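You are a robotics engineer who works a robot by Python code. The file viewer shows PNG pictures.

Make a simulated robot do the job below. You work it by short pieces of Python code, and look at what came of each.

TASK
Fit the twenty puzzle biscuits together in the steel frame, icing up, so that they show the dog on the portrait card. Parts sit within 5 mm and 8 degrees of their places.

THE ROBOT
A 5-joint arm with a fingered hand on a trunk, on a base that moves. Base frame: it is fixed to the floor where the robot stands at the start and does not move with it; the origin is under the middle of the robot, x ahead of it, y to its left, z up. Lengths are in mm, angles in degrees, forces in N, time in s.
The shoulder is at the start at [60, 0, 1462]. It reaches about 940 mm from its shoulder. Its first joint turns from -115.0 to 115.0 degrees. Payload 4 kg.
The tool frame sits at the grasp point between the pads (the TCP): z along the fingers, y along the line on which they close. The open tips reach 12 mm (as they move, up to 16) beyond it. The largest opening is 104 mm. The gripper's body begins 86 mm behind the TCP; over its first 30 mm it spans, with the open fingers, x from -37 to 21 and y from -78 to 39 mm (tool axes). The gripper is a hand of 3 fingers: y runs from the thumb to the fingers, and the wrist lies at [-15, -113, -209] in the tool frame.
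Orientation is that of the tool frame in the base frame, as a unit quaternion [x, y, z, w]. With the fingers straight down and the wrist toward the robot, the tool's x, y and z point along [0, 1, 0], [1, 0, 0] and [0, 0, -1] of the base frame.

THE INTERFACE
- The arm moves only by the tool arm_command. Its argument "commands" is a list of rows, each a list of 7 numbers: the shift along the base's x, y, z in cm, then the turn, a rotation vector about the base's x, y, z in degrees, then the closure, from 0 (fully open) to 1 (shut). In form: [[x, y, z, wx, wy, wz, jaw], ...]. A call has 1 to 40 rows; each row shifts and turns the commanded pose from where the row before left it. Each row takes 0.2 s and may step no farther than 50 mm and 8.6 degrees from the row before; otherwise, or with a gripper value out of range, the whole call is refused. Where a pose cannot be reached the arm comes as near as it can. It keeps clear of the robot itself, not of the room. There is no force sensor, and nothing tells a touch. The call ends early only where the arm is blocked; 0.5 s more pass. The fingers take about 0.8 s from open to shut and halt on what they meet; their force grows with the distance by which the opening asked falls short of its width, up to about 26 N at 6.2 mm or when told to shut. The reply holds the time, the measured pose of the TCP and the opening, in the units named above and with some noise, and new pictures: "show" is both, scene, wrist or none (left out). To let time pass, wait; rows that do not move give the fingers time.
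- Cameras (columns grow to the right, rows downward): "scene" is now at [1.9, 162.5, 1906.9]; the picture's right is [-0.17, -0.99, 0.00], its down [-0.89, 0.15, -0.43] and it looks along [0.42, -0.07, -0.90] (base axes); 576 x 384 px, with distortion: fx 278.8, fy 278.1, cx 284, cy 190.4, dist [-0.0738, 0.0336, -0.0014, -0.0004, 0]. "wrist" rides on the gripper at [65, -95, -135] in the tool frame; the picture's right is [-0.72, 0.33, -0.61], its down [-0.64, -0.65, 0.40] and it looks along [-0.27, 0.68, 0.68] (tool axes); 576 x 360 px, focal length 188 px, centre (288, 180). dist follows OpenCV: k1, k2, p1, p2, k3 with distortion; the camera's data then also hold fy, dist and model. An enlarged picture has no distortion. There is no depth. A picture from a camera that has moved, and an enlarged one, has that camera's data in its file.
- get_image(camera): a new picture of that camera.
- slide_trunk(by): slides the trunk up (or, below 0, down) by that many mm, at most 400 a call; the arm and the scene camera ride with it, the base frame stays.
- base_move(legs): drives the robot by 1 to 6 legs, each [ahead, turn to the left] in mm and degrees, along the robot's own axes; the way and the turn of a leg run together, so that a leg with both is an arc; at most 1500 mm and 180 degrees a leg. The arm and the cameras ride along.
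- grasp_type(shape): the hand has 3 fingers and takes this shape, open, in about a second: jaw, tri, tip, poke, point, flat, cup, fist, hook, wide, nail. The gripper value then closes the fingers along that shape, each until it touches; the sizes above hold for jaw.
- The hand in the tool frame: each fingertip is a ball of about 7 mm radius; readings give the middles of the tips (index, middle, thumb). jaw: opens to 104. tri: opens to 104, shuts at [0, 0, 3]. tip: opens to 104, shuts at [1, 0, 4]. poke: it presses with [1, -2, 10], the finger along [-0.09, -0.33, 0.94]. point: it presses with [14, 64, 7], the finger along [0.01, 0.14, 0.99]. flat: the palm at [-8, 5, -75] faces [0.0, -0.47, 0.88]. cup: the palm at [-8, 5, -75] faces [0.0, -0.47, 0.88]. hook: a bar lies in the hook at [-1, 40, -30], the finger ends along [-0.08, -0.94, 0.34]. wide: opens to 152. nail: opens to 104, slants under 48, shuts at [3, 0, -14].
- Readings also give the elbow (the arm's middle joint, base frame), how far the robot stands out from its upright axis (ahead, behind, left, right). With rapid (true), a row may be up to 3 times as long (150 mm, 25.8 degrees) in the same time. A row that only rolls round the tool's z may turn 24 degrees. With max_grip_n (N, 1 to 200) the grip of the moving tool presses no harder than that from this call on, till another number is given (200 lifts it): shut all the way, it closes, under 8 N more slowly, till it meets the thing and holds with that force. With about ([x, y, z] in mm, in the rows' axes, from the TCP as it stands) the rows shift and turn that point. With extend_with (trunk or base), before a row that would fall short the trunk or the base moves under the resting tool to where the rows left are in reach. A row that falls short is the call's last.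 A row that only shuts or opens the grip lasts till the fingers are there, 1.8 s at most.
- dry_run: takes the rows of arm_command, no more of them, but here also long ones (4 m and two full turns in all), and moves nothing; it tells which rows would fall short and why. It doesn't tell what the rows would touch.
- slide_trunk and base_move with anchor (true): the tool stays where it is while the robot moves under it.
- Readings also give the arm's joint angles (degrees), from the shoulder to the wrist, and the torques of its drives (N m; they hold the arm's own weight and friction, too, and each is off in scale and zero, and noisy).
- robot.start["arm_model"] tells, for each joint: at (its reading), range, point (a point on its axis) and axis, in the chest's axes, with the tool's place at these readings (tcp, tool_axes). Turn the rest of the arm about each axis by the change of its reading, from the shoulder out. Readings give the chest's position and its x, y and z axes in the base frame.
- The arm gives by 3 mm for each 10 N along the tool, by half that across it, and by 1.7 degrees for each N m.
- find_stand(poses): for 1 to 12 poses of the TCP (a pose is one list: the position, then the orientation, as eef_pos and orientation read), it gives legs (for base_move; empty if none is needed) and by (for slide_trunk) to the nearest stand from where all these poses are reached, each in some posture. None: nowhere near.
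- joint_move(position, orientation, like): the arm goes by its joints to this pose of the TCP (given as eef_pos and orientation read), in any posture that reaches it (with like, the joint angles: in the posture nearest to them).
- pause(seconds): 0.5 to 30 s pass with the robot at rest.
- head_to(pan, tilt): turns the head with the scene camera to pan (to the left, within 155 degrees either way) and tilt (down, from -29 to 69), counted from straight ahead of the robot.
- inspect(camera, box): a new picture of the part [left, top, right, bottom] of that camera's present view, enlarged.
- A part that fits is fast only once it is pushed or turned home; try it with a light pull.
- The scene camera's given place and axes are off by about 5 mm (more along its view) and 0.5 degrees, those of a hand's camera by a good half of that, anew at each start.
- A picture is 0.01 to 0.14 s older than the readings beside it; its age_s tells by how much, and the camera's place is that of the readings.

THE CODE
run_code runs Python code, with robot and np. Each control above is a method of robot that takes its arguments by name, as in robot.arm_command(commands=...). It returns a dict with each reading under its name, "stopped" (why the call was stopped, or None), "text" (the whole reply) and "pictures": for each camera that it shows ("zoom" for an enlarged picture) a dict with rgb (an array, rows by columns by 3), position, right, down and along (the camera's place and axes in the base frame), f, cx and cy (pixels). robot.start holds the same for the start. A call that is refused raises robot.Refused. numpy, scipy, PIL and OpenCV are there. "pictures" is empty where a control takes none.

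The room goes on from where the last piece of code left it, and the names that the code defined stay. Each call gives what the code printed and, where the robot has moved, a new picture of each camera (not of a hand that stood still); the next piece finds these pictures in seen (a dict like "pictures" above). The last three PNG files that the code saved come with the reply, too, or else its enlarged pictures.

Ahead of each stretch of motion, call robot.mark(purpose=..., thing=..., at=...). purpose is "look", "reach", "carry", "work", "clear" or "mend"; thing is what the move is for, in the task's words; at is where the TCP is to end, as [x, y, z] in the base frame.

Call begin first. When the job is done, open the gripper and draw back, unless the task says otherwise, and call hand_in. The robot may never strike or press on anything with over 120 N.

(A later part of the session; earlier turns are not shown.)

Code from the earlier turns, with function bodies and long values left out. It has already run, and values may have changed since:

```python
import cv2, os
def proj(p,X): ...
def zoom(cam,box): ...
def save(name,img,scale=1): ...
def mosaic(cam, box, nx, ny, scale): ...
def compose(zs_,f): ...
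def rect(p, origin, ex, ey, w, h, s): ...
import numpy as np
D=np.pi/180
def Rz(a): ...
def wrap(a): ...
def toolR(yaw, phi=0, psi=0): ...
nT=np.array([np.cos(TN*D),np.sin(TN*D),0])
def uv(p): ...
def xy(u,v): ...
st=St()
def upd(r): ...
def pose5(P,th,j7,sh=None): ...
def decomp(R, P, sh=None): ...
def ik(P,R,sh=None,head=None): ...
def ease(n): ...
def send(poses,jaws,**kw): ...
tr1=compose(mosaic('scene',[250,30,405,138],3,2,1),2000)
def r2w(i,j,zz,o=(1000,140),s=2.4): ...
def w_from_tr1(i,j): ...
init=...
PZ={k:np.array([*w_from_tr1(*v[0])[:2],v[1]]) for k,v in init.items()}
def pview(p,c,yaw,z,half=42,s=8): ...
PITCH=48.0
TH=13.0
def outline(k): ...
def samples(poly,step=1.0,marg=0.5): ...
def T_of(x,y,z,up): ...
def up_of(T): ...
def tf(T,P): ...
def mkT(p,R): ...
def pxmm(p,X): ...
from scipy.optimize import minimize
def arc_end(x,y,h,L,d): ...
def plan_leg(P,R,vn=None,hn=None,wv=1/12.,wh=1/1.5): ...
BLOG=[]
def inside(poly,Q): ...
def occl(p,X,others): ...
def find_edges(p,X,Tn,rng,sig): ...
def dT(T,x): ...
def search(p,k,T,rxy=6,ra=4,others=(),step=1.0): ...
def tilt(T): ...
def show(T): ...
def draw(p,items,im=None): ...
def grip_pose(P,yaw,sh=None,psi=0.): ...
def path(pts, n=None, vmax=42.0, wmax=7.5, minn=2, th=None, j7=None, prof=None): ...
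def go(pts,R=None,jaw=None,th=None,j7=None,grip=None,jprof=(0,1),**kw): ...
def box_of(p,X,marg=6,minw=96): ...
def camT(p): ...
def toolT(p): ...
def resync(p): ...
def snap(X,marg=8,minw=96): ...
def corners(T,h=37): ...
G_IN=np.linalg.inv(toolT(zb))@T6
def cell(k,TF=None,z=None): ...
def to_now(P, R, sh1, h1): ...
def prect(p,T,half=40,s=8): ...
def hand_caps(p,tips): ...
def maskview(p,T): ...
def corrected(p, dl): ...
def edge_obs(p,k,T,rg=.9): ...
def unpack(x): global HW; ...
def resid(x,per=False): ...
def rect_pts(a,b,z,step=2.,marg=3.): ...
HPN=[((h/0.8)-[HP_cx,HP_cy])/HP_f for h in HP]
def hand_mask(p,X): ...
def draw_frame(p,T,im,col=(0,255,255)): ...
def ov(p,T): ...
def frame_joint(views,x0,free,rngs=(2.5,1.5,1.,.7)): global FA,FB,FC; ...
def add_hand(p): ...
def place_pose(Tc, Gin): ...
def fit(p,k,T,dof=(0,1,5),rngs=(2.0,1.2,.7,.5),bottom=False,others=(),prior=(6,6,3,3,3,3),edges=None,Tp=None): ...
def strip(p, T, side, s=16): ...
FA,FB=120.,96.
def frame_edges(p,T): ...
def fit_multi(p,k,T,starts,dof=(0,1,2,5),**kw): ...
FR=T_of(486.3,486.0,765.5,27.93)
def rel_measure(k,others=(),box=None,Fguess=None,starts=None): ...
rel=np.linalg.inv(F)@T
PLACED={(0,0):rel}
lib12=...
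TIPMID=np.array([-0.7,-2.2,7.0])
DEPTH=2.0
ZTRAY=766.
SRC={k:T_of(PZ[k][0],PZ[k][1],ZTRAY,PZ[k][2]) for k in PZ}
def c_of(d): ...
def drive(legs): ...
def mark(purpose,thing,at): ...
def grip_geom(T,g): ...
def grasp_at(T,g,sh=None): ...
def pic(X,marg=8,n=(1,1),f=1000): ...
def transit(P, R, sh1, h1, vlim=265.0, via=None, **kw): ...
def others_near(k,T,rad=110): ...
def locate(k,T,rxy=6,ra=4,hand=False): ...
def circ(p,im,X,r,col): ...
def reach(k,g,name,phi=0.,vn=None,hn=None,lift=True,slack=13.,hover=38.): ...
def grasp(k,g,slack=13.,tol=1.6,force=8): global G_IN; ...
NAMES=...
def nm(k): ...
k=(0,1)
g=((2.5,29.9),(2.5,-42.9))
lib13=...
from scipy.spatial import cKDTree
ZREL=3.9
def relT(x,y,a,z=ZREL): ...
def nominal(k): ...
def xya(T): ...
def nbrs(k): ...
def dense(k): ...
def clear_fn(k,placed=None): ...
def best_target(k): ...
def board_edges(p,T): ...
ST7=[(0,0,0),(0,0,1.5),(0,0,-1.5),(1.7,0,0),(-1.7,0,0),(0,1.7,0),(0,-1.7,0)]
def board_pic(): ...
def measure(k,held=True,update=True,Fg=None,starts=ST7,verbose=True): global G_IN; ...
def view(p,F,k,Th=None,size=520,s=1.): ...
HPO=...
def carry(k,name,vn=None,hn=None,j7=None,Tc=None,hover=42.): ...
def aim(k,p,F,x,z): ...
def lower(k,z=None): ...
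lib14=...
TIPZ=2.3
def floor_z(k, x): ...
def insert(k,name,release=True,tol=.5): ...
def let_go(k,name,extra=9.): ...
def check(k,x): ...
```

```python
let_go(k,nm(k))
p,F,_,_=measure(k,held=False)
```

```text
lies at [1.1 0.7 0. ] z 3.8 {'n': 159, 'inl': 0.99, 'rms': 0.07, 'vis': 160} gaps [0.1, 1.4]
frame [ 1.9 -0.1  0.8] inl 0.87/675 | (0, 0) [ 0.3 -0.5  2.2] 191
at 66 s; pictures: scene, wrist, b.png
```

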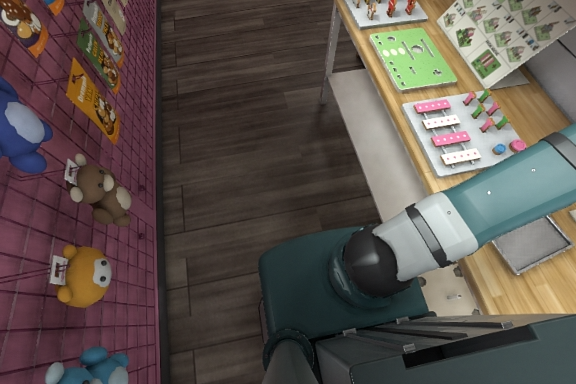

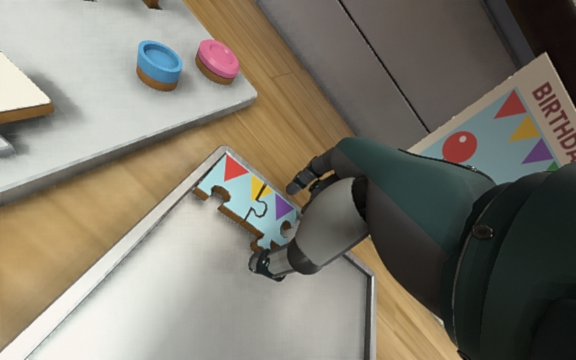

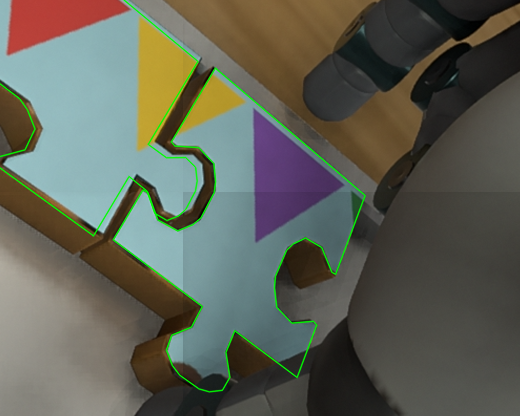

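```python
# tray rim (inner top edge) from the scene picture, shifted as the biscuits were
def tr1pt(i,j,z):
    o=np.array(tr1['position']);d=r2w(i,j,775)-o;return (o+d*(z-o[2])/d[2])[:2]
A_=np.array([w_from_tr1(*init[q][0])[:2] for q in init if q not in((3,2),(0,0))]);B_=np.array([PZ[q][:2] for q in init if q not in((3,2),(0,0))])
M_=np.linalg.lstsq(np.c_[A_,np.ones(len(A_))],B_,rcond=None)[0]
RIM=np.array([np.r_[tr1pt(*c,762),1]@M_ for c in [(50,222),(1089,97),(1180,956),(138,1077)]]);print(RIM.round(0))
RIMP=samples(RIM,1.)[0]
lib15=r'''
def finger_room(k,g,slack=13.,T=None):
    T=SRC[k] if T is None else T;a,b=np.array(g[0],float),np.array(g[1],float);e=(a-b)/np.linalg.norm(a-b);out=[]
    for c,s in ((a,1),(b,-1)):
        X=tf(T,np.array([c+s*e*t for t in np.linspace(0,slack/2,4)]))[:,:2]
        ds={q:cKDTree(tf(SRC[q],samples(outline(q),1.)[0])[:,:2]).query(X)[0].min()-7.5 for q in SRC if q!=k and q not in PLACED}
        ds['rim']=cKDTree(RIMP).query(X)[0].min()-6.5;q=min(ds,key=ds.get)
        own=cKDTree(samples(outline(k),.5)[0]).query(c+s*e*slack/2)[0]-7.5
        out.append((q,round(float(ds[q]),1),'own',round(float(own),1)))
    return out
def plan_view(items,s=2.6):
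    im=rect(tr1,[1000,140,766],[0,-1,0],[-1,0,0],520,460,s)*0+235;P=lambda X:(np.c_[140-X[:,1],1000-X[:,0]]*s).astype(np.int32)
    cv2.polylines(im,[P(RIM)],True,(0,0,0),2)
    for q in SRC:
        if q in PLACED: continue
        cv2.polylines(im,[P(tf(SRC[q],outline(q)))],True,(160,80,0),2);c=P(tf(SRC[q],[0,0]))[0];cv2.putText(im,'%d%d'%q,(int(c[0]-14),int(c[1]+6)),0,.6,(0,0,0),2);cv2.line(im,tuple(int(v) for v in P(tf(SRC[q],[0,6]))[0]),tuple(int(v) for v in P(tf(SRC[q],[0,16]))[0]),(255,0,0),2)
    for q,g in items:
        a,b=np.array(g[0],float),np.array(g[1],float);e=(a-b)/np.linalg.norm(a-b)
        for c,col in ((a+e*6.5,(0,150,0)),(b-e*6.5,(0,0,255))): cv2.circle(im,tuple(int(v) for v in P(tf(SRC[q],c))[0]),int(7*s),col,2)
    return im[int(10*s):int(450*s),int(10*s):int(510*s)]
'''
exec(lib15)
GR={(0,2):((-29.9,11.5),(29.9,-11.5)),(0,3):((-29.9,-8),(29.9,-8)),(0,4):((-9,29.9),(-9,-29.9)),(1,0):((12,29.9),(12,-29.9)),(1,1):((9.5,29.9),(9.5,-29.9)),
(1,2):((-2.5,42.9),(-2.5,-42.9)),(1,3):((-29.9,-14),(29.9,-16)),(1,4):((-14,29.9),(-14,-29.9)),(2,0):((-15,29.9),(-15,-29.9)),(2,1):((-29.9,10),(29.9,10)),
(2,2):((-13,29.9),(-13,-29.9)),(2,3):((-2.5,42.9),(-2.5,-42.9)),(2,4):((13,29.9),(13,-29.9)),(3,0):((-29.9,11),(29.9,11)),(3,1):((-7,29.9),(-7,-29.9)),
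(3,2):((29.9,12),(-29.9,12)),(3,3):((-42.9,0),(42.9,-5)),(3,4):((13,29.9),(13,-29.9))}
for q in sorted(GR): print(q,finger_room(q,GR[q]),'line %.0f'%grip_geom(SRC[q],GR[q])[1])
save('a.png',plan_view(GR.items(),2.2))
```

```text
[[ 928.  115.]
 [ 974. -327.]
 [ 606. -363.]
 [ 562.   81.]]
(0, 2) [((3, 4), 7.4, 'own', 5.0), ((2, 1), 45.8, 'own', 5.0)] line -8
(0, 3) [((1, 0), 6.2, 'own', 6.0), ((2, 0), -0.4, 'own', 6.0)] line 16
(0, 4) [((1, 3), 16.7, 'own', 6.0), ((1, 1), 20.9, 'own', 6.0)] line 6
(1, 0) [('rim', 3.4, 'own', 3.3), ((0, 3), 14.3, 'own', 3.3)] line 11
(1, 1) [((0, 4), 19.9, 'own', 6.0), ((2, 2), 19.3, 'own', 6.0)] line 11
(1, 2) [((2, 1), 24.9, 'own', 6.0), ((3, 0), 49.6, 'own', 6.0)] line 54
(1, 3) [('rim', 8.6, 'own', 2.7), ((0, 4), 19.0, 'own', 2.6)] line 22
(1, 4) [('rim', -2.7, 'own', 2.9), ((3, 4), 23.7, 'own', 2.9)] line 17
(2, 0) [((3, 3), 35.5, 'own', 6.0), ((0, 3), 2.0, 'own', 6.0)] line -175
(2, 1) [((3, 1), 18.7, 'own', 6.0), ((1, 2), 13.8, 'own', 6.0)] line 12
(2, 2) [('rim', 18.0, 'own', 6.0), ((1, 1), 19.3, 'own', 6.0)] line -168
(2, 3) [('rim', 14.6, 'own', 6.0), ((2, 4), 20.1, 'own', 6.0)] line -7
(2, 4) [((2, 3), 20.9, 'own', 6.0), ('rim', 27.1, 'own', 6.0)] line 2
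(3, 0) [((1, 2), 27.1, 'own', 6.0), ('rim', 5.8, 'own', 6.0)] line 7
(3, 1) [('rim', 3.8, 'own', 6.0), ((2, 1), 23.0, 'own', 6.0)] line -0
(3, 2) [('rim', 29.2, 'own', 6.0), ('rim', 7.5, 'own', 6.0)] line 6
(3, 3) [((2, 0), 32.8, 'own', 6.0), ('rim', 3.0, 'own', 6.0)] line 7
(3, 4) [('rim', -1.1, 'own', 1.9), ((0, 2), 7.4, 'own', 6.0)] line 22
at 66 s; pictures: a.png
```

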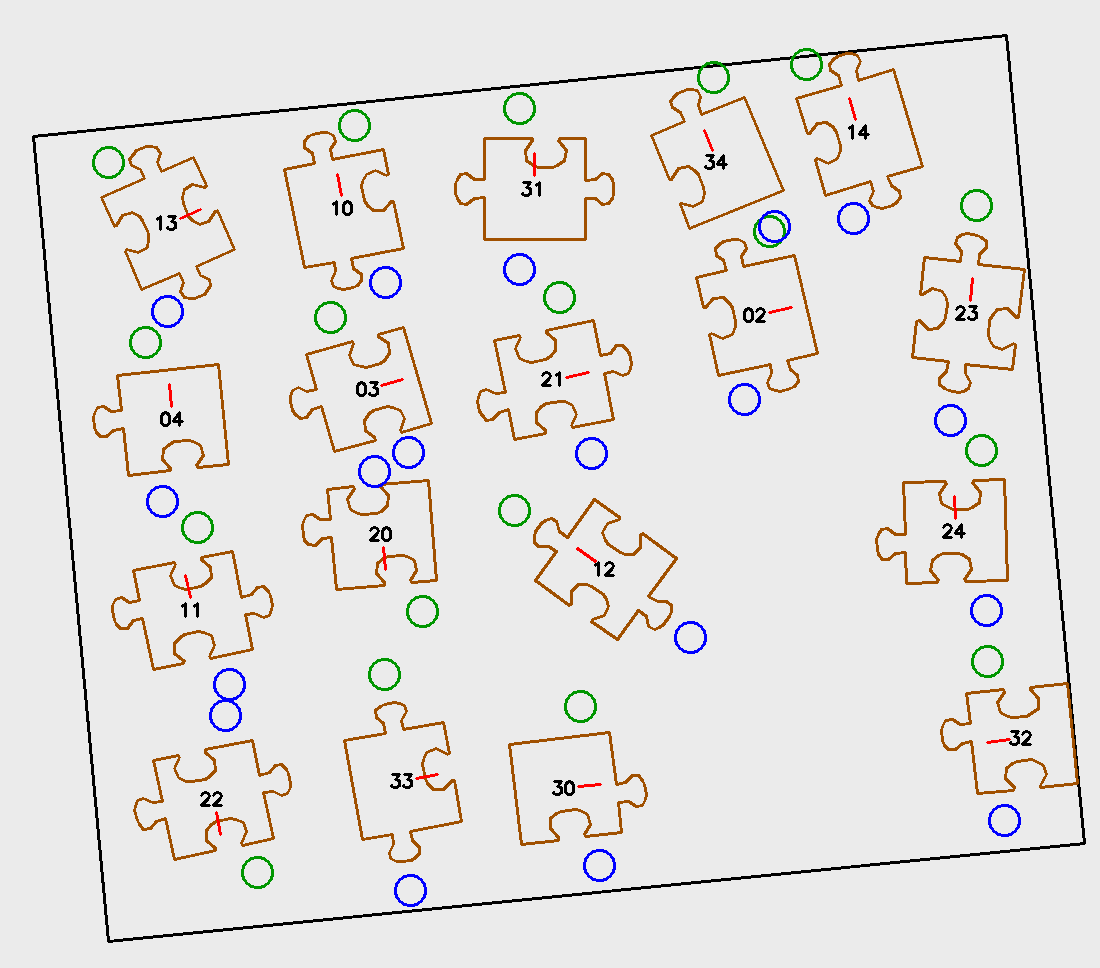

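```python
GR[(0,3)]=((-29.9,16),(29.9,15));print(finger_room((0,3),GR[(0,3)]))
k=(0,2);reach(k,GR[k],nm(k),phi=5.5);grasp(k,GR[k])
```

```text
[((1, 0), 5.7, 'own', 6.0), ((2, 0), 3.1, 'own', 6.0)]
stand [-511.6    2.2] [-254. -354.] {'j1': 109.0, 'j2': 66.5, 'j4': 61.7, 'j6': 14.4, 'j7': 9.1, 'd': 599.0, 'err': 0.0}
drive ([[-511.6, 2.2]], -495.4, 0.3, 1.88) base uv [-298. -355.] head 107.7 
hover [847.3 -214.9 765.6] up -76.7 tilt 0.0 {'n': 169, 'inl': 0.8, 'rms': 0.09, 'vis': 210} [ 0.7 -0.9 -0.4]
phi 4.3 shift [ -0.6   0.4 -37.5]
down: miss in tool axes [-2.3  0.5 -0.2] {'n': 111, 'inl': 0.98, 'rms': 0.08, 'vis': 113}
down: miss in tool axes [-0.1  0.1  0.4] {'n': 122, 'inl': 0.98, 'rms': 0.08, 'vis': 124}
held [-0.6 -2.3  5.4] {'n': 120, 'inl': 0.96, 'rms': 0.13, 'vis': 125} moved [ 0.2 -0.1] -2.7 deg tips [[0.3, 27.7, 3.3], [-0.2, -32.5, 3.4]] span 60.2 of 64.1
at 77 s; pictures: scene, wrist, a.png
```

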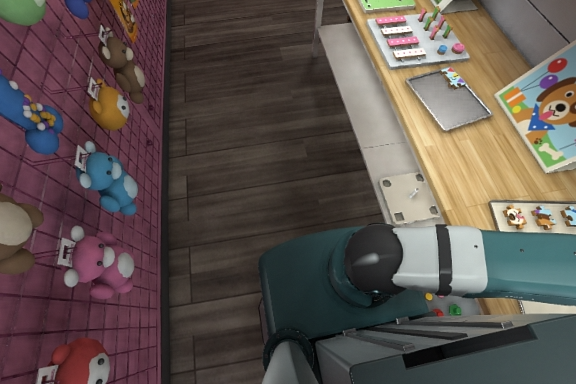

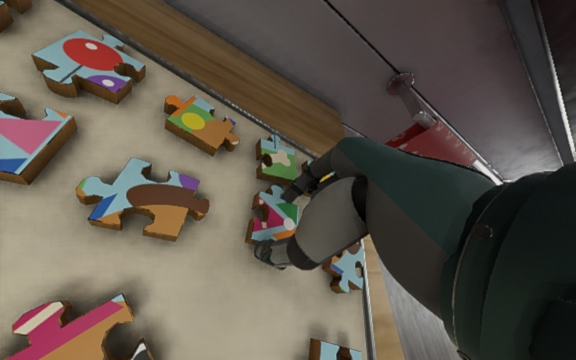

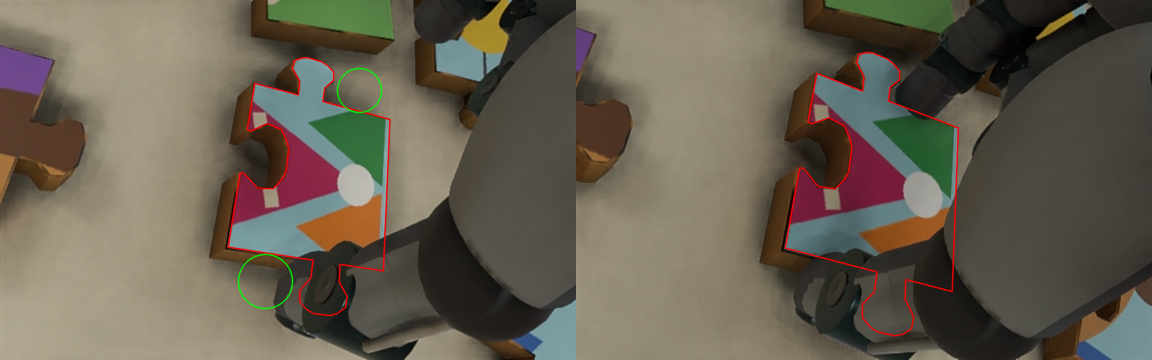

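```python
lib16=r'''
def held_at(c,sh=None):
    # tool pose (same pitch and roll as now) that has the held biscuit's centre at c
    th,j7,_=decomp(st.cR,st.cp);P=np.array(c,float)
    for _ in range(4): R=pose5(P,th,j7,sh)[0];P=np.array(c)-R@G_IN[:3,3]
    return P,R,mkT(P,R)@G_IN
def spots(k,g2,sh=None,head=None,sign=1):
    out=[];Fi=np.linalg.inv(FR);a,b=np.array(g2[0],float),np.array(g2[1],float);e=(a-b)/np.linalg.norm(a-b)
    obst=np.vstack([tf(T,samples(outline(q),2.)[0])[:,:2] for q,T in PLACED.items()]);tr=cKDTree(obst)
    for x in range(-80,81,10):
        for y in range(-60,41,10):
            P,R,T=held_at(tf(FR,[x,y,ZREL])[0],sh);q=ik(P,R,sh,head)
            if q['d']>684 or abs(q['j1'])>110: continue
            rel=Fi@T;X=tf(rel,outline(k))[:,:2];Fg=np.vstack([tf(rel,[a+e*6.5,b-e*6.5])[:,:2],tf(Fi@mkT(P,R),st.tips[[0,2]]+[[0,5,0],[0,-7,0]])[:,:2]])
            m=min((np.array([FA,FB])-np.abs(X)).min(),tr.query(X)[0].min(),(np.array([FA,FB])-np.abs(Fg)).min()-7,tr.query(Fg)[0].min()-7)
            if m>5: out.append((round(float(up_of(T)),1),x,y,q['d'],round(float(m),1)))
    return sorted(out,reverse=sign>0)[:6]
'''
exec(lib16)
G2={(0,2):((10,29.9),(10,-29.9))}
print(spots(k,G2[k]))
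```

```text
[(-9.6, -70, -40, 681, 14.0), (-10.2, -60, -40, 675, 14.2), (-10.6, -60, -30, 682, 24.3), (-10.7, -50, -40, 668, 14.3), (-11.2, -50, -30, 676, 24.4), (-11.3, -40, -40, 662, 14.5)]
at 77 s; pictures: none, as the robot has not moved
```

```python
lib17=r'''
def set_down(k,name,c,pre=None):
    P,R,T=held_at(c);mark('carry',name,P)
    if pre is None: go([st.cp+[0,0,65],P+[0,0,65],P+[0,0,6]],vmax=42)
    else: go([P+[0,0,25],P+[0,0,6]],vmax=30)
    send([(P+[0,0,z],R) for z in (2.5,0)],1.0)
    mark('clear',name,P+[0,0,45]);span=np.linalg.norm(st.tips[0]-st.tips[2])
    send([(st.cp,st.cR)],c_of(span+3+11))
    p=pic(corners(T,36),6);p['hand']=HPO;T1=search(p,k,toolT(p)@G_IN,4,6);T1[:3,:3]=Rz(up_of(T1)-90);T1,i=fit(p,k,T1,(0,1,2,5),prior=(4,4,2,3,3,4))
    print('set down',show(T1),i,'planned',show(T));SRC[k]=T_of(T1[0,3],T1[1,3],c[2]-.7,up_of(T1));save('b.png',draw(p,[(k,T1,(255,0,0))]))
'''
exec(lib17)
FR=T_of(487.2,486.2,765.9,27.9)
set_down(k,nm(k),tf(FR,[-40,-38,ZREL+.7])[0])
```

```text
set down [435.5 503.7 769.8] up -12.0 tilt 0.0 {'n': 131, 'inl': 0.98, 'rms': 0.1, 'vis': 133} planned [434.9 503.8 770.5] up -11.5 tilt 0.1
at 85 s; pictures: scene, wrist, b.png
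```

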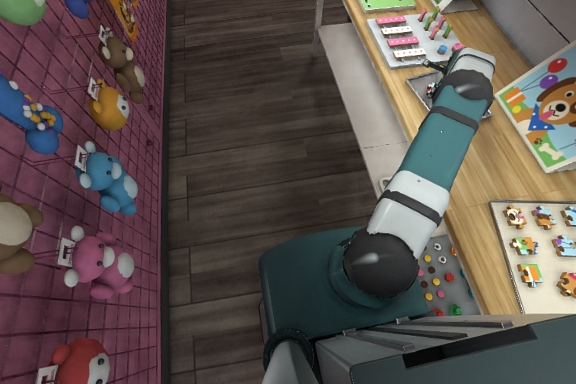

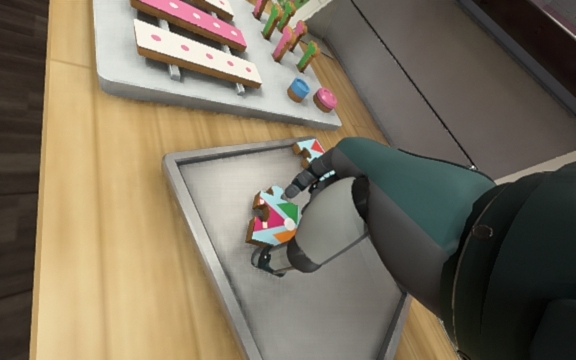

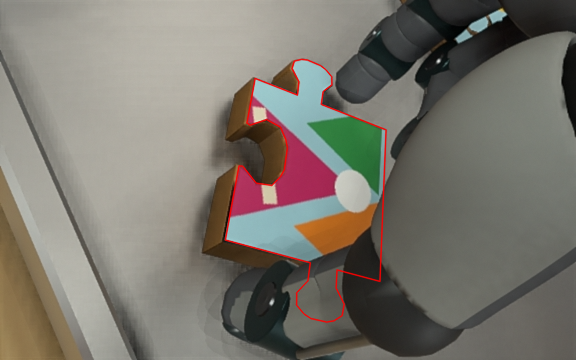

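```python
reach(k,G2[k],nm(k),phi=8.);grasp(k,G2[k])
```

```text
stand [724.5  -0.8] [ 487. -351.] {'j1': 108.4, 'j2': 45.5, 'j4': 109.0, 'j6': -12.2, 'j7': 13.2, 'd': 406.0, 'err': 0.0}
drive ([[724.5, -0.8]], 716.5, 0.1, -0.54) base uv [ 419. -353.] head 107.1 
hover [436.1 505.1 770.0] up -12.3 tilt 0.0 {'n': 183, 'inl': 0.87, 'rms': 0.1, 'vis': 210} [0.6 1.4 0.2]
phi 9.0 shift [ -1.7   4.8 -45.2]
down: miss in tool axes [ 0.9  0.6 -1.4] {'n': 149, 'inl': 0.92, 'rms': 0.1, 'vis': 162}
down: miss in tool axes [-1.2 -1.5  0.2] {'n': 148, 'inl': 0.9, 'rms': 0.11, 'vis': 164}
held [ 8.3 -3.4  6.9] {'n': 145, 'inl': 0.88, 'rms': 0.12, 'vis': 165} moved [-0.1  0.3] 0.3 deg tips [[-0.2, 26.4, 4.2], [0.6, -30.4, 2.6]] span 56.8 of 59.8
at 98 s; pictures: scene, wrist, a.png
```

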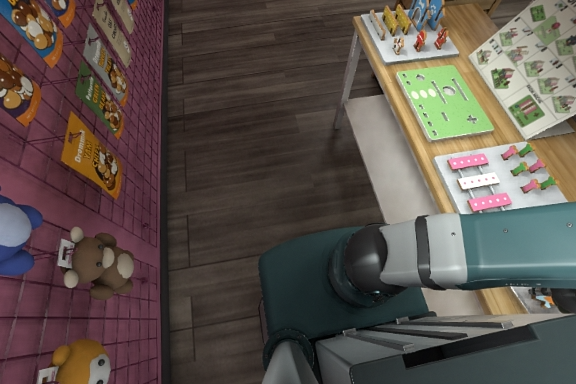

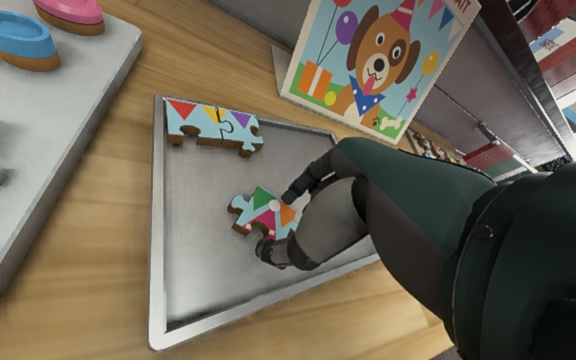

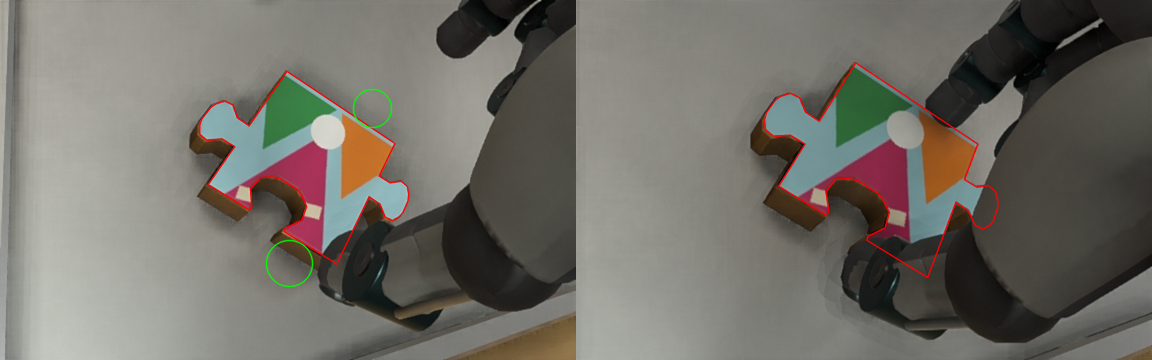

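```python
src=lib12.replace("go([st.cp+TT[:3,:3]@e],n=2)","go([st.cp+TT[:3,:3]@(e*np.where(np.abs(e)>=[tol,3,1.3],.7,0))],n=2)").replace("abs(e[2])<1.2","abs(e[2])<1.3")
src=src.replace("go([Pc+[0,0,22],Pc],R,jaw=c_of(w+slack),n=max(5,int(np.linalg.norm(Pc-st.cp)/14)))","descend(Pc,R,c_of(w+slack),17.)")
exec(src[src.index('def grasp(k'):])
lib18=r'''
def descend(Pc,R,jaw,h):
    # sideways part done by the height h over the end, then straight down, slowing
    th,j7,_=decomp(R,Pc);th0,j70,_=decomp(st.cR,st.cp);d=Pc-st.cp;H=-d[2];h=min(h,H*.6);P0=st.cp.copy()
    if abs(j7-j70)>180: j7-=360*np.sign(j7-j70)
    n1=max(2,int(np.ceil(max(np.hypot(*d[:2])/9,(H-h)/11,abs(j7-j70)/4))));poses=[]
    for i,s in enumerate(ease(n1)):
        P=P0+[d[0]*s,d[1]*s,-(H-h)*((i+1)/n1)**1.4];poses.append((P,pose5(P,th0+(th-th0)*s,j70+(j7-j70)*s)[0]))
    for f in ((.5,.17,0) if h>10 else (.35,0)):
        P=Pc+[0,0,h*f];poses.append((P,pose5(P,th,j7)[0]))
    jaws=st.jaw+(jaw-st.jaw)*np.clip(np.arange(1,len(poses)+1)/n1,0,1)
    return send(poses,jaws)
def lower(k,z=None):
    p,F,Th,rel=measure(k);st.tgt=best_target(k);z=ZREL+TH+3. if z is None else z
    Pc,R,a=aim(k,p,F,st.tgt,z);print('target',(st.tgt-nominal(k)).round(1),'tilt left %.1f'%a,'shift',(Pc-st.cp).round(1));assert abs(a)<3.5
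    descend(Pc,R,1.0,11.)
    p,F,Th,rel=measure(k,update=False);st.rel=rel;save('a.png',view(p,F,k,Th))
def gaps(k,x): return [float(d.min()) for d in clear_fn(k)(x)]
def insert(k,name,release=True,need=.7):
    x=st.tgt
    for it in range(3):
        p,F,rel=st.last,st.F,st.rel;e=xya(rel)-x;g=min(gaps(k,xya(rel)));gt=min(gaps(k,x))
        if g>=min(need,gt-.5) and np.abs(e[:2]).max()<1.6: break
        print('correct',(-e).round(1));go([st.cp-F[:3,:2]@e[:2]*.55],n=2)
        p,F,Th,rel=measure(k,update=False);st.rel=rel
    else: raise RuntimeError('not aligned')
    zf=floor_z(k,xya(rel));dz=rel[2,3]-zf;th,j7,_=decomp(st.cR,st.cp);P0=st.cp.copy()
    lat=-F[:3,:2]@np.where(np.abs(e[:2])>.6,e[:2]*.35,0);n=max(2,int(np.ceil(dz/3.3)))
    send([(P,pose5(P,th,j7)[0]) for P in [P0+lat*min(1,2*(i+1)/n)-[0,0,dz*(i+1)/n] for i in range(n)]],1.0)
    print('wanted z %.1f'%zf);p,F,Th,rel=measure(k);st.rel=rel;save('a.png',view(p,F,k,Th))
    if not(rel[2,3]<zf+1.6 and rel[2,3]<ZREL+TH-1 and tilt(rel)<3.5 and min(gaps(k,xya(rel)))>-.6): raise RuntimeError('not in')
    if release: let_go(k,name)
'''
exec(lib18)
carry(k,nm(k));lower(k)
```

```text
stand [-431.9    0.9] [  46. -354.] {'j1': 68.5, 'j2': 61.6, 'j4': 72.0, 'j6': 8.5, 'j7': 15.1, 'd': 565.0, 'err': -0.0}
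drive ([[-431.9, 0.9]], -423.8, 0.6, 1.08) base uv [  -6. -353.] head 108.2 
frame [-0.7 -0.2  0.6] inl 0.88/572 | (0, 1) [0.8 0.6 0. ] 158
  held off [-10.9  -0.2   0.5] z 45.2 tilt 0.2 inl 0.92 slip [ 0.  -0.3  0. ] 0.6 gaps [-9.5, 2.1]
target [ 0.3  0.2 -0.3] tilt left 0.1 shift [  5.6  -9.8 -25.3]
frame [-0.6 -1.4  0.2] inl 0.87/566
  held off [ 0.6 -0.  -0.5] z 20.3 tilt 0.2 inl 0.90 slip [-0. -0. -0.] 0.0 gaps [1.5, 1.9]
at 105 s; pictures: scene, wrist, a.png
```

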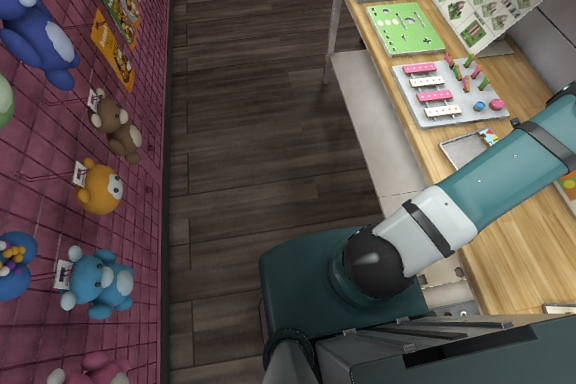

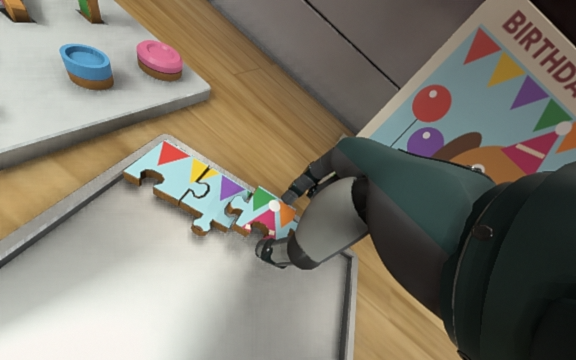

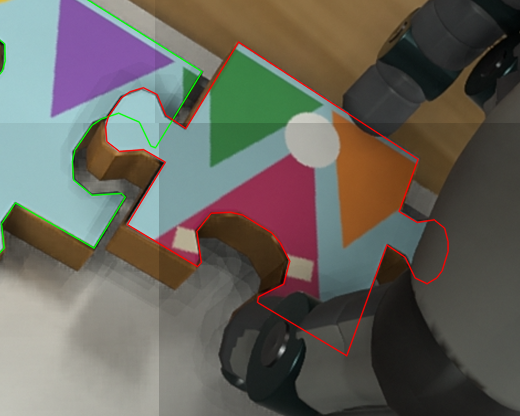

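```python
insert(k,nm(k))
k=(0,3);reach(k,GR[k],nm(k),phi=-13.,slack=10.);print(finger_room(k,GR[k],10))
p0,T,i=locate(k,SRC[k]);im=draw(p0,[(k,T,(255,0,0))]);print(show(T),i)
for b,s in zip(GR[k],(-1,1)): circ(p0,im,tf(T,[b[0]+5*s,b[1],0])[0],7,(0,255,0))
save('a.png',im)
```

```text
wanted z 8.5
frame [ 0.2 -1.5 -0.9] inl 0.89/579 | (0, 1) [0.6 0.6 0.1] 202
  held off [ 0.7 -0.1 -0.9] z 8.4 tilt 0.2 inl 0.84 slip [ 0.  -0.2  0. ] -0.4 gaps [1.5, 1.8]
lies at [ 1.1  0.7 -1.1] z 4.1 {'n': 165, 'inl': 1.0, 'rms': 0.1, 'vis': 165} gaps [1.1, 1.0]
stand [-108.    -0.5] [ -53. -352.] {'j1': 109.2, 'j2': 71.1, 'j4': 52.1, 'j6': 17.9, 'j7': -21.0, 'd': 627.0, 'err': -0.0}
drive ([[-108.0, -0.5]], -106.8, -2.0, -0.39) base uv [-112. -350.] head 107.8 
[((1, 0), 6.9, 'own', 4.5), ((2, 0), 4.6, 'own', 4.5)]
[812.3 -37.4 764.9] up -73.9 tilt 0.0 {'n': 199, 'inl': 0.94, 'rms': 0.11, 'vis': 211}
at 114 s; pictures: scene, wrist, b.png, a.png
```

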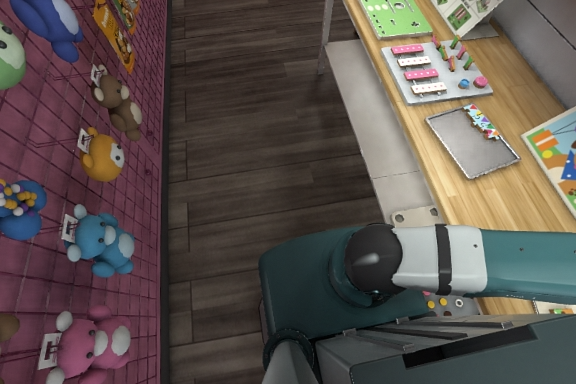

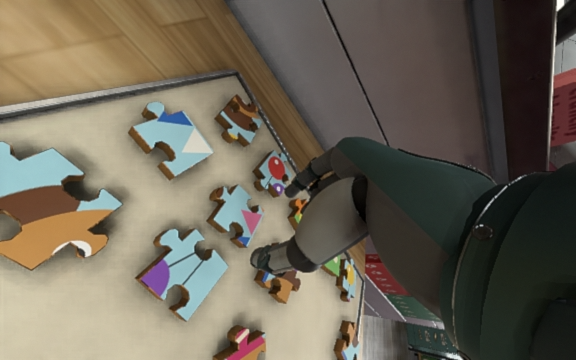

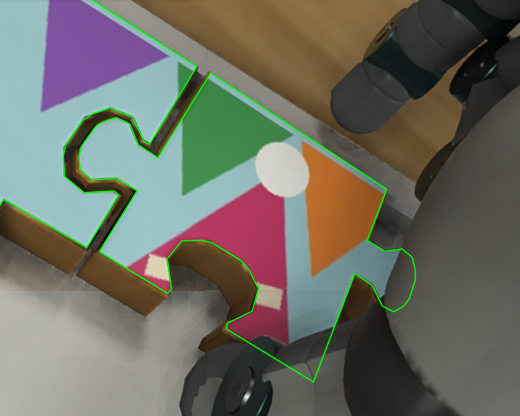

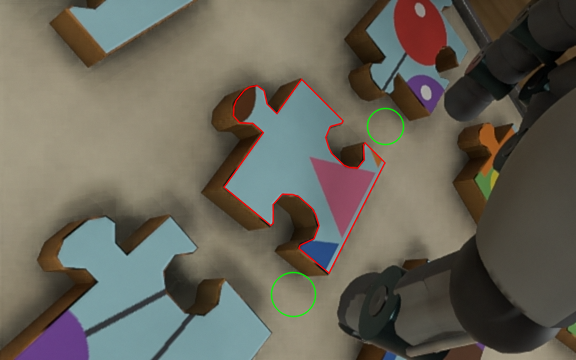

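```python
grasp(k,GR[k],slack=10.)
G2[k]=((-2.5,29.9),(-2.5,-42.9));S_=spots(k,G2[k]);print(S_)
assert S_[0][0]>-20
set_down(k,nm(k),tf(FR,[S_[0][1],S_[0][2],ZREL+.7])[0])
```

```text
hover [812.3 -37.4 764.9] up -73.9 tilt 0.0 {'n': 199, 'inl': 0.94, 'rms': 0.11, 'vis': 211} [-0.7  0.3 -1.1]
phi -13.2 shift [  1.4   0.1 -39.8]
down: miss in tool axes [-1.5  1.4 -1.1] {'n': 177, 'inl': 0.97, 'rms': 0.09, 'vis': 182}
held [12.6 -2.3  0.4] {'n': 156, 'inl': 0.83, 'rms': 0.16, 'vis': 187} moved [ 1.1 -0.2] -0.9 deg tips [[0.2, 27.2, 3.7], [0.3, -30.4, 3.2]] span 57.6 of 59.8
[(-14.9, -70, -40, 546, 7.6), (-15.3, -70, -30, 555, 7.3), (-15.7, -60, -40, 541, 14.9), (-15.8, -70, -20, 563, 7.1), (-16.0, -50, -50, 528, 5.2), (-16.1, -60, -30, 550, 16.9)]
set down [415.7 526.3 769.4] up -16.9 tilt 0.0 {'n': 193, 'inl': 0.96, 'rms': 0.11, 'vis': 200} planned [419.1 529.3 770.5] up -14.9 tilt 0.3
at 124 s; pictures: scene, wrist, a.png, b.png
```

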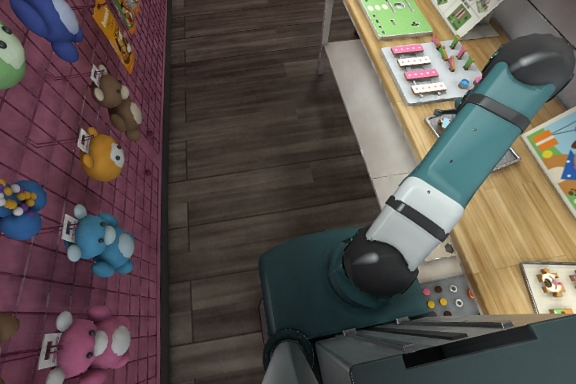

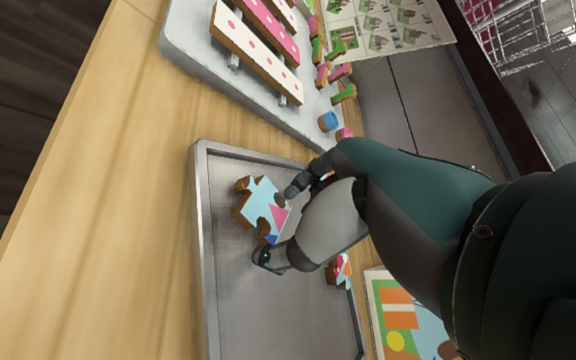

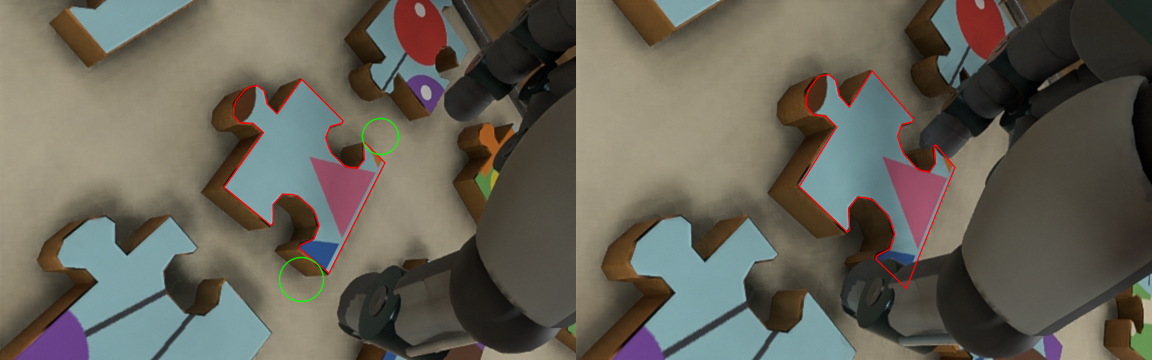

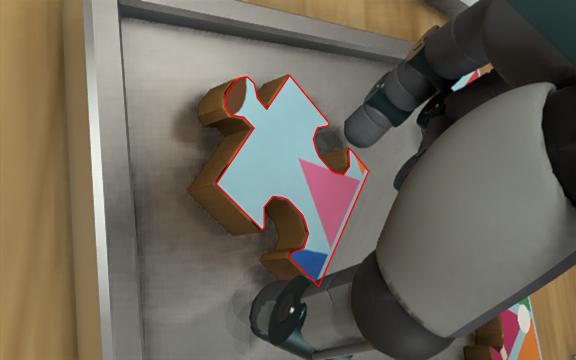

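```python
reach(k,G2[k],nm(k),phi=12.);grasp(k,G2[k])
```

```text
stand [570.8  -0.7] [ 520. -351.] {'j1': 108.5, 'j2': 44.8, 'j4': 112.6, 'j6': -15.9, 'j7': 19.5, 'd': 388.0, 'err': 0.0}
drive ([[570.8, -0.7]], 563.0, 0.3, -1.79) base uv [ 452. -346.] head 106.0 
hover [414.6 528.9 769.7] up -16.9 tilt 0.0 {'n': 177, 'inl': 0.84, 'rms': 0.12, 'vis': 211} [-1.2  2.5 -0.1]
phi 12.7 shift [ -8.6  17.5 -46.7]
down: miss in tool axes [ 1.1  0.5 -0.6] {'n': 120, 'inl': 0.97, 'rms': 0.1, 'vis': 124}
held [-1.5  2.4  3.9] {'n': 116, 'inl': 0.98, 'rms': 0.1, 'vis': 118} moved [-0.1 -2.5] 0.2 deg tips [[-0.4, 31.9, 4.7], [-0.2, -37.9, 3.2]] span 69.8 of 72.8
at 135 s; pictures: scene, wrist, a.png
```

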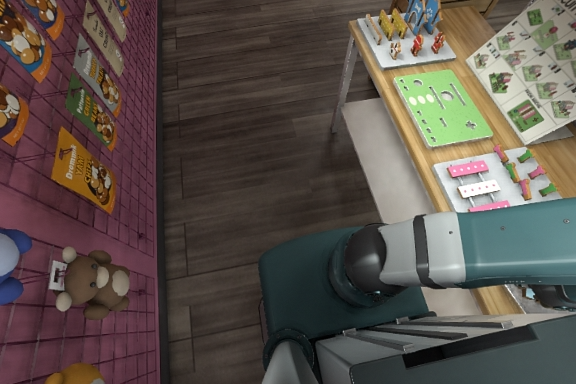

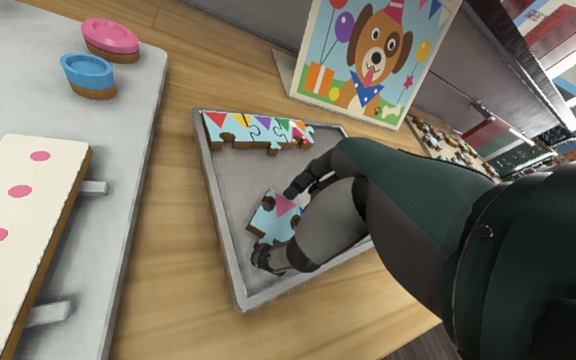

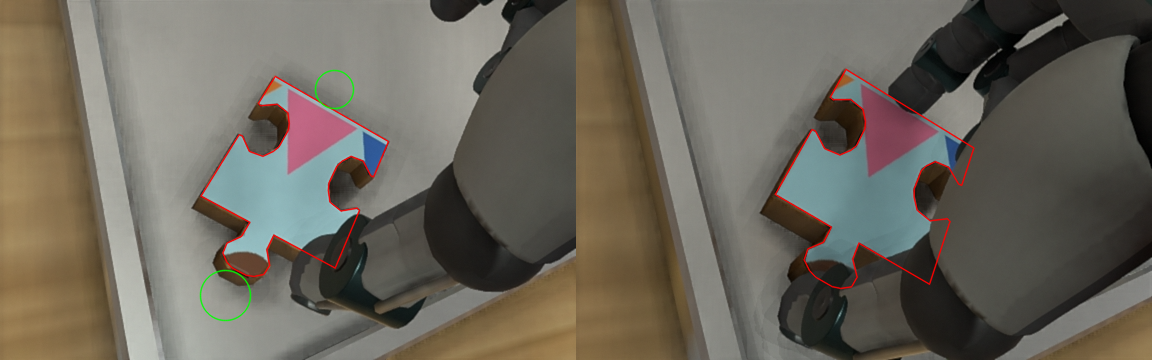

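```python
carry(k,nm(k));lower(k);insert(k,nm(k))
```

```text
stand [-569.4    1.9] [ -58. -352.] {'j1': 63.8, 'j2': 65.2, 'j4': 65.4, 'j6': 10.3, 'j7': 21.0, 'd': 588.0, 'err': 0.0}
drive ([[-569.4, 1.9]], -559.2, 0.4, 2.48) base uv [-108. -349.] head 108.5 
frame [-0.  -0.5  0.2] inl 0.88/675 | (0, 2) [ 0.9  0.6 -1. ] 152
  held off [-17.2   1.2  -0.4] z 48.2 tilt 0.5 inl 1.00 slip [-0.   0.2 -0. ] -0.2 gaps [-11.8, 0.8]
target [ 0.6 -0.1 -0.6] tilt left -0.4 shift [  7.2 -16.3 -28.3]
frame [ 0.1 -0.7  0.7] inl 0.91/609
  held off [ 1.4  0.5 -1.4] z 20.3 tilt 0.3 inl 1.00 slip [0. 0. 0.] -0.0 gaps [0.9, 1.1]
wanted z 10.1
frame [-0.3 -0.5  0.5] inl 0.90/616 | (0, 2) [ 0.9  0.7 -1. ] 203
  held off [ 0.4 -0.3 -1.5] z 10.4 tilt 0.3 inl 1.00 slip [-0. -0. -0.] -0.0 gaps [1.5, 1.8]
lies at [ 0.   0.3 -1. ] z 3.9 {'n': 140, 'inl': 1.0, 'rms': 0.07, 'vis': 140} gaps [1.2, 1.4]
at 160 s; pictures: scene, wrist, a.png, b.png
```

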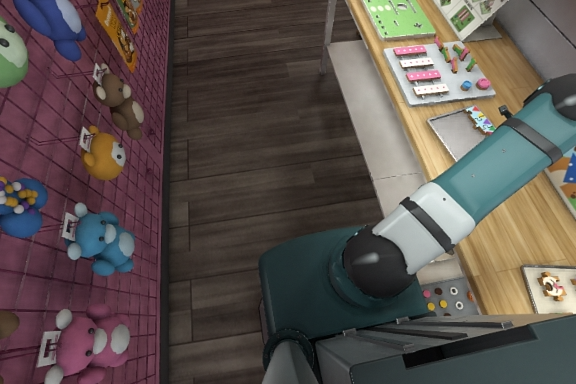

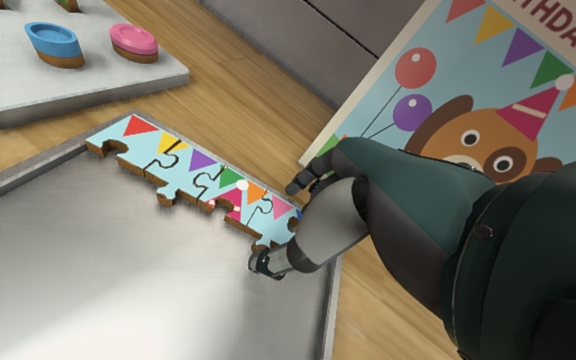

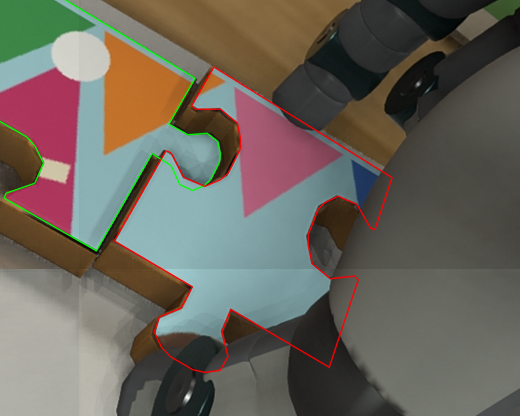

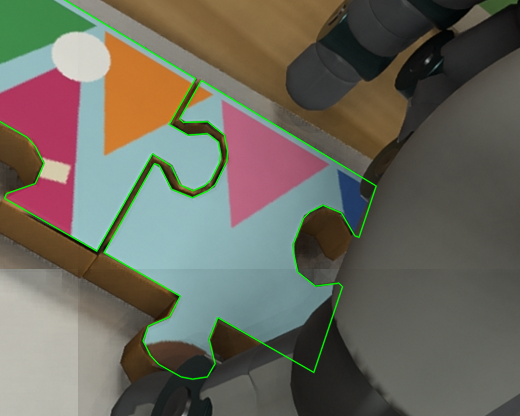

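```python
lib19=r'''
HS=np.array([(0,45,0,14),(0,55,-40,18),(0,-45,0,14),(0,10,-100,55),(65,-95,-135,38),(-15,-60,-150,60),(-15,-113,-209,65),(0,0,8,40)],float)
CARD=np.array([[*xy(u,369+146*t),752+265*t] for u in np.linspace(-35,305,35) for t in np.linspace(0,1,30)]);CT=cKDTree(CARD)
def card_gap(P,R): return (CT.query(np.array(P)+HS[:,:3]@R.T)[0]-HS[:,3]).min()
_send=globals().get('_send',send)
def send(poses,jaws,**kw):
    g=min(card_gap(*p) for p in poses);assert g>15,'too near the card: %.0f'%g
    return _send(poses,jaws,**kw)
_drive=globals().get('_drive',drive)
def drive(legs):
    if len(legs)==1:
        for s in np.linspace(0,1,25):
            x,y,h=arc_end(st.ch[0],st.ch[1],st.head,legs[0][0]*s*1.03,legs[0][1]*s);Q=Rz(h-st.head)
            g=card_gap(np.array([x,y,st.ch[2]])+Q@(st.cp-st.ch),Q@st.cR);assert g>25,'drive too near the card: %.0f'%g
    return _drive(legs)
'''
exec(lib19)
k=(0,4);g=GR[k];P,R,ph=grasp_at(SRC[k],g);print(ph,ik(P,R))
mark('reach',nm(k),P)
go([st.cp+[0,0,55],[*xy(-60,265),825],P+[0,0,38]],R,jaw=c_of(59.8+19),jprof=(.3,1))
grasp(k,g)
```

```text
-0.2686922528871445 {'j1': np.float64(102.7), 'j2': np.float64(69.2), 'j4': np.float64(55.6), 'j6': np.float64(18.2), 'j7': np.float64(-0.4), 'd': 617, 'err': np.float64(-0.0)}
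hover [799.0 51.3 765.4] up 5.9 tilt 0.0 {'n': 160, 'inl': 0.8, 'rms': 0.13, 'vis': 200} [-0.2  0.1 -0.6]
phi -0.1 shift [  0.2   1.5 -39.3]
down: miss in tool axes [ 0.1  1.2 -0.6] {'n': 91, 'inl': 0.94, 'rms': 0.1, 'vis': 97}
held [-10.   -3.1   4.4] {'n': 95, 'inl': 0.9, 'rms': 0.12, 'vis': 105} moved [ 0.4 -2.2] 0.3 deg tips [[0.1, 26.1, 3.9], [0.1, -30.5, 3.0]] span 56.6 of 59.8
at 166 s; pictures: scene, wrist, a.png
```

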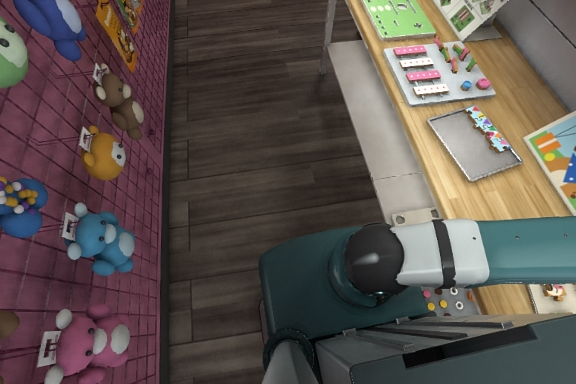

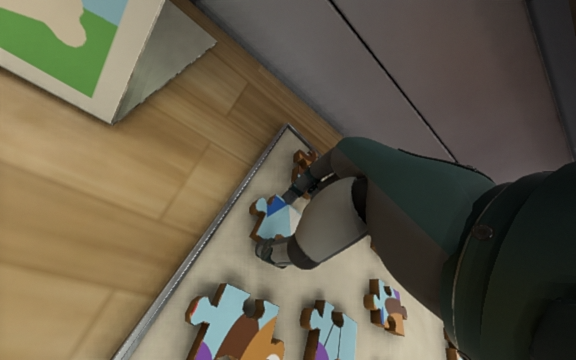

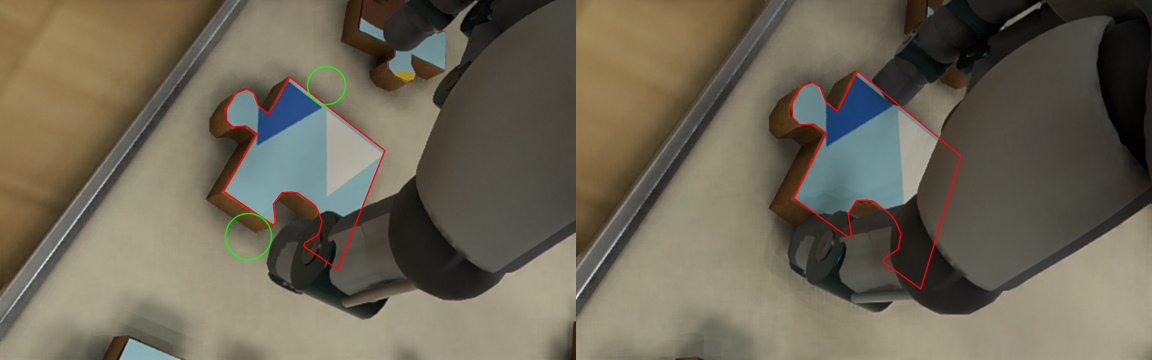

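```python
carry(k,nm(k));lower(k);insert(k,nm(k))
```

```text
stand [169.9  -1. ] [ 121. -351.] {'j1': 80.0, 'j2': 57.7, 'j4': 79.5, 'j6': 6.0, 'j7': 0.3, 'd': 537.0, 'err': -0.0}
drive ([[169.9, -1.0]], 167.3, 0.3, -0.95) base uv [  58. -351.] head 107.5 
frame [-0.  -1.9  0.3] inl 0.92/671 | (0, 3) [-0.   0.2 -1. ] 196
  held off [-0.3 -2.5 -1.2] z 46.5 tilt 0.4 inl 0.98 slip [ 0.1 -0.1  0. ] -0.6 gaps [0.3, 2.0]
target [-0.  -0.1  0. ] tilt left -0.4 shift [  2.1   0.8 -26.8]
frame [-0.6 -1.7 -0.6] inl 0.92/632
  held off [-0.5 -0.7 -1. ] z 19.9 tilt 0.3 inl 0.95 slip [0. 0. 0.] -0.1 gaps [1.6, 2.2]
wanted z 9.2
frame [-0.6 -0.1 -0.5] inl 0.95/614 | (0, 3) [ 0.   0.3 -1. ] 204
  held off [ 0.6 -0.6 -0.6] z 8.9 tilt 0.2 inl 0.94 slip [0.2 0.1 0. ] 0.4 gaps [1.4, 1.3]
lies at [-0.7 -0.7  0.1] z 3.9 {'n': 110, 'inl': 0.92, 'rms': 0.08, 'vis': 119} gaps [1.0, 2.8]
at 174 s; pictures: scene, wrist, a.png, b.png
```

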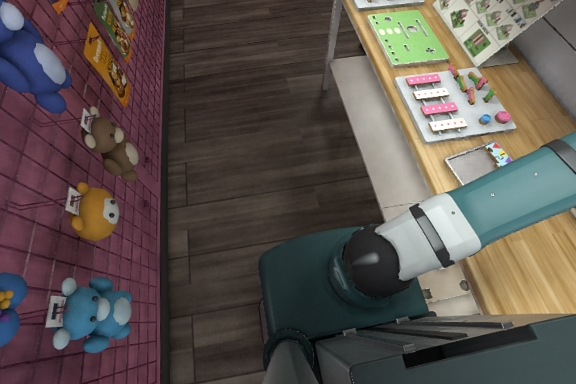

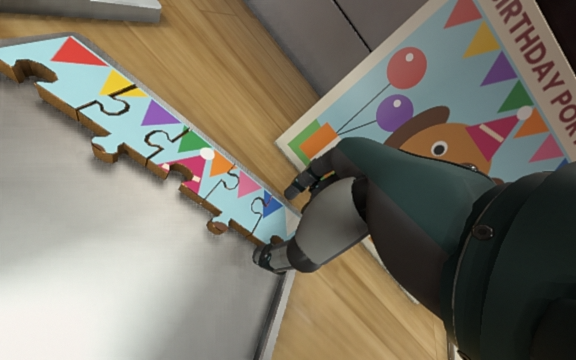

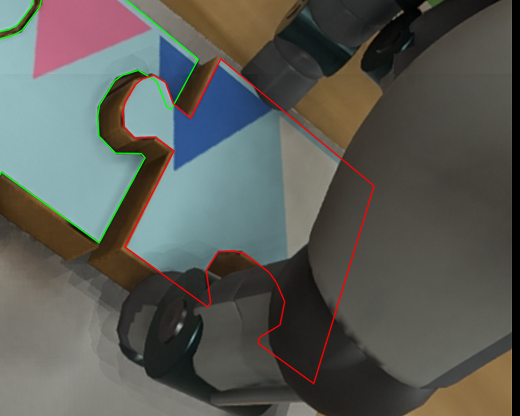

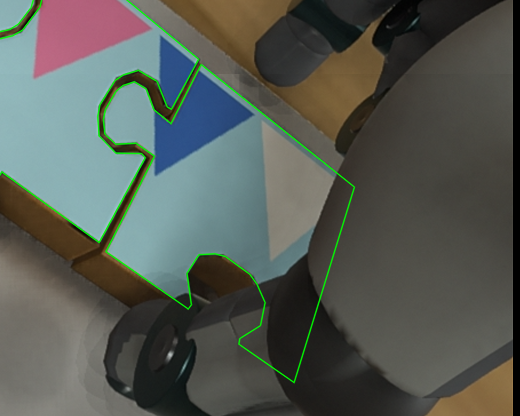

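```python
def peek(k,g,slack):
    p0,T,i=locate(k,SRC[k]);im=draw(p0,[(k,T,(255,0,0))]);print(show(T),i);a,b=np.array(g[0],float),np.array(g[1],float);e=(a-b)/np.linalg.norm(a-b)
    for c in (a+e*slack/2,b-e*slack/2): circ(p0,im,tf(T,[*c,-2])[0],7,(0,255,0))
    v=pview(p0,T[:2,3],up_of(T),T[2,3]-4,60,4)
    for c in (a+e*slack/2,b-e*slack/2): cv2.circle(v,(int((c[0]+60)*4),int((60-c[1])*4)),28,(0,255,0),1)
    save('a.png',np.hstack([np.pad(im,((0,120),(0,0),(0,0))),v]));return p0,T
k=(1,0);reach(k,GR[k],nm(k),slack=11.);p0,T=peek(k,GR[k],11.)
```

```text
stand [-3.52e+02  2.00e-01] [-234. -351.] {'j1': 96.6, 'j2': 81.2, 'j4': 30.9, 'j6': 31.0, 'j7': 0.0, 'd': 673.0, 'err': -0.0}
drive ([[-352.0, 0.2]], -357.9, 0.5, 0.04) base uv [-300. -351.] head 107.5 
[896.1 -27.2 767.0] up 11.2 tilt 0.0 {'n': 193, 'inl': 0.92, 'rms': 0.12, 'vis': 209}
at 180 s; pictures: scene, wrist, a.png
```

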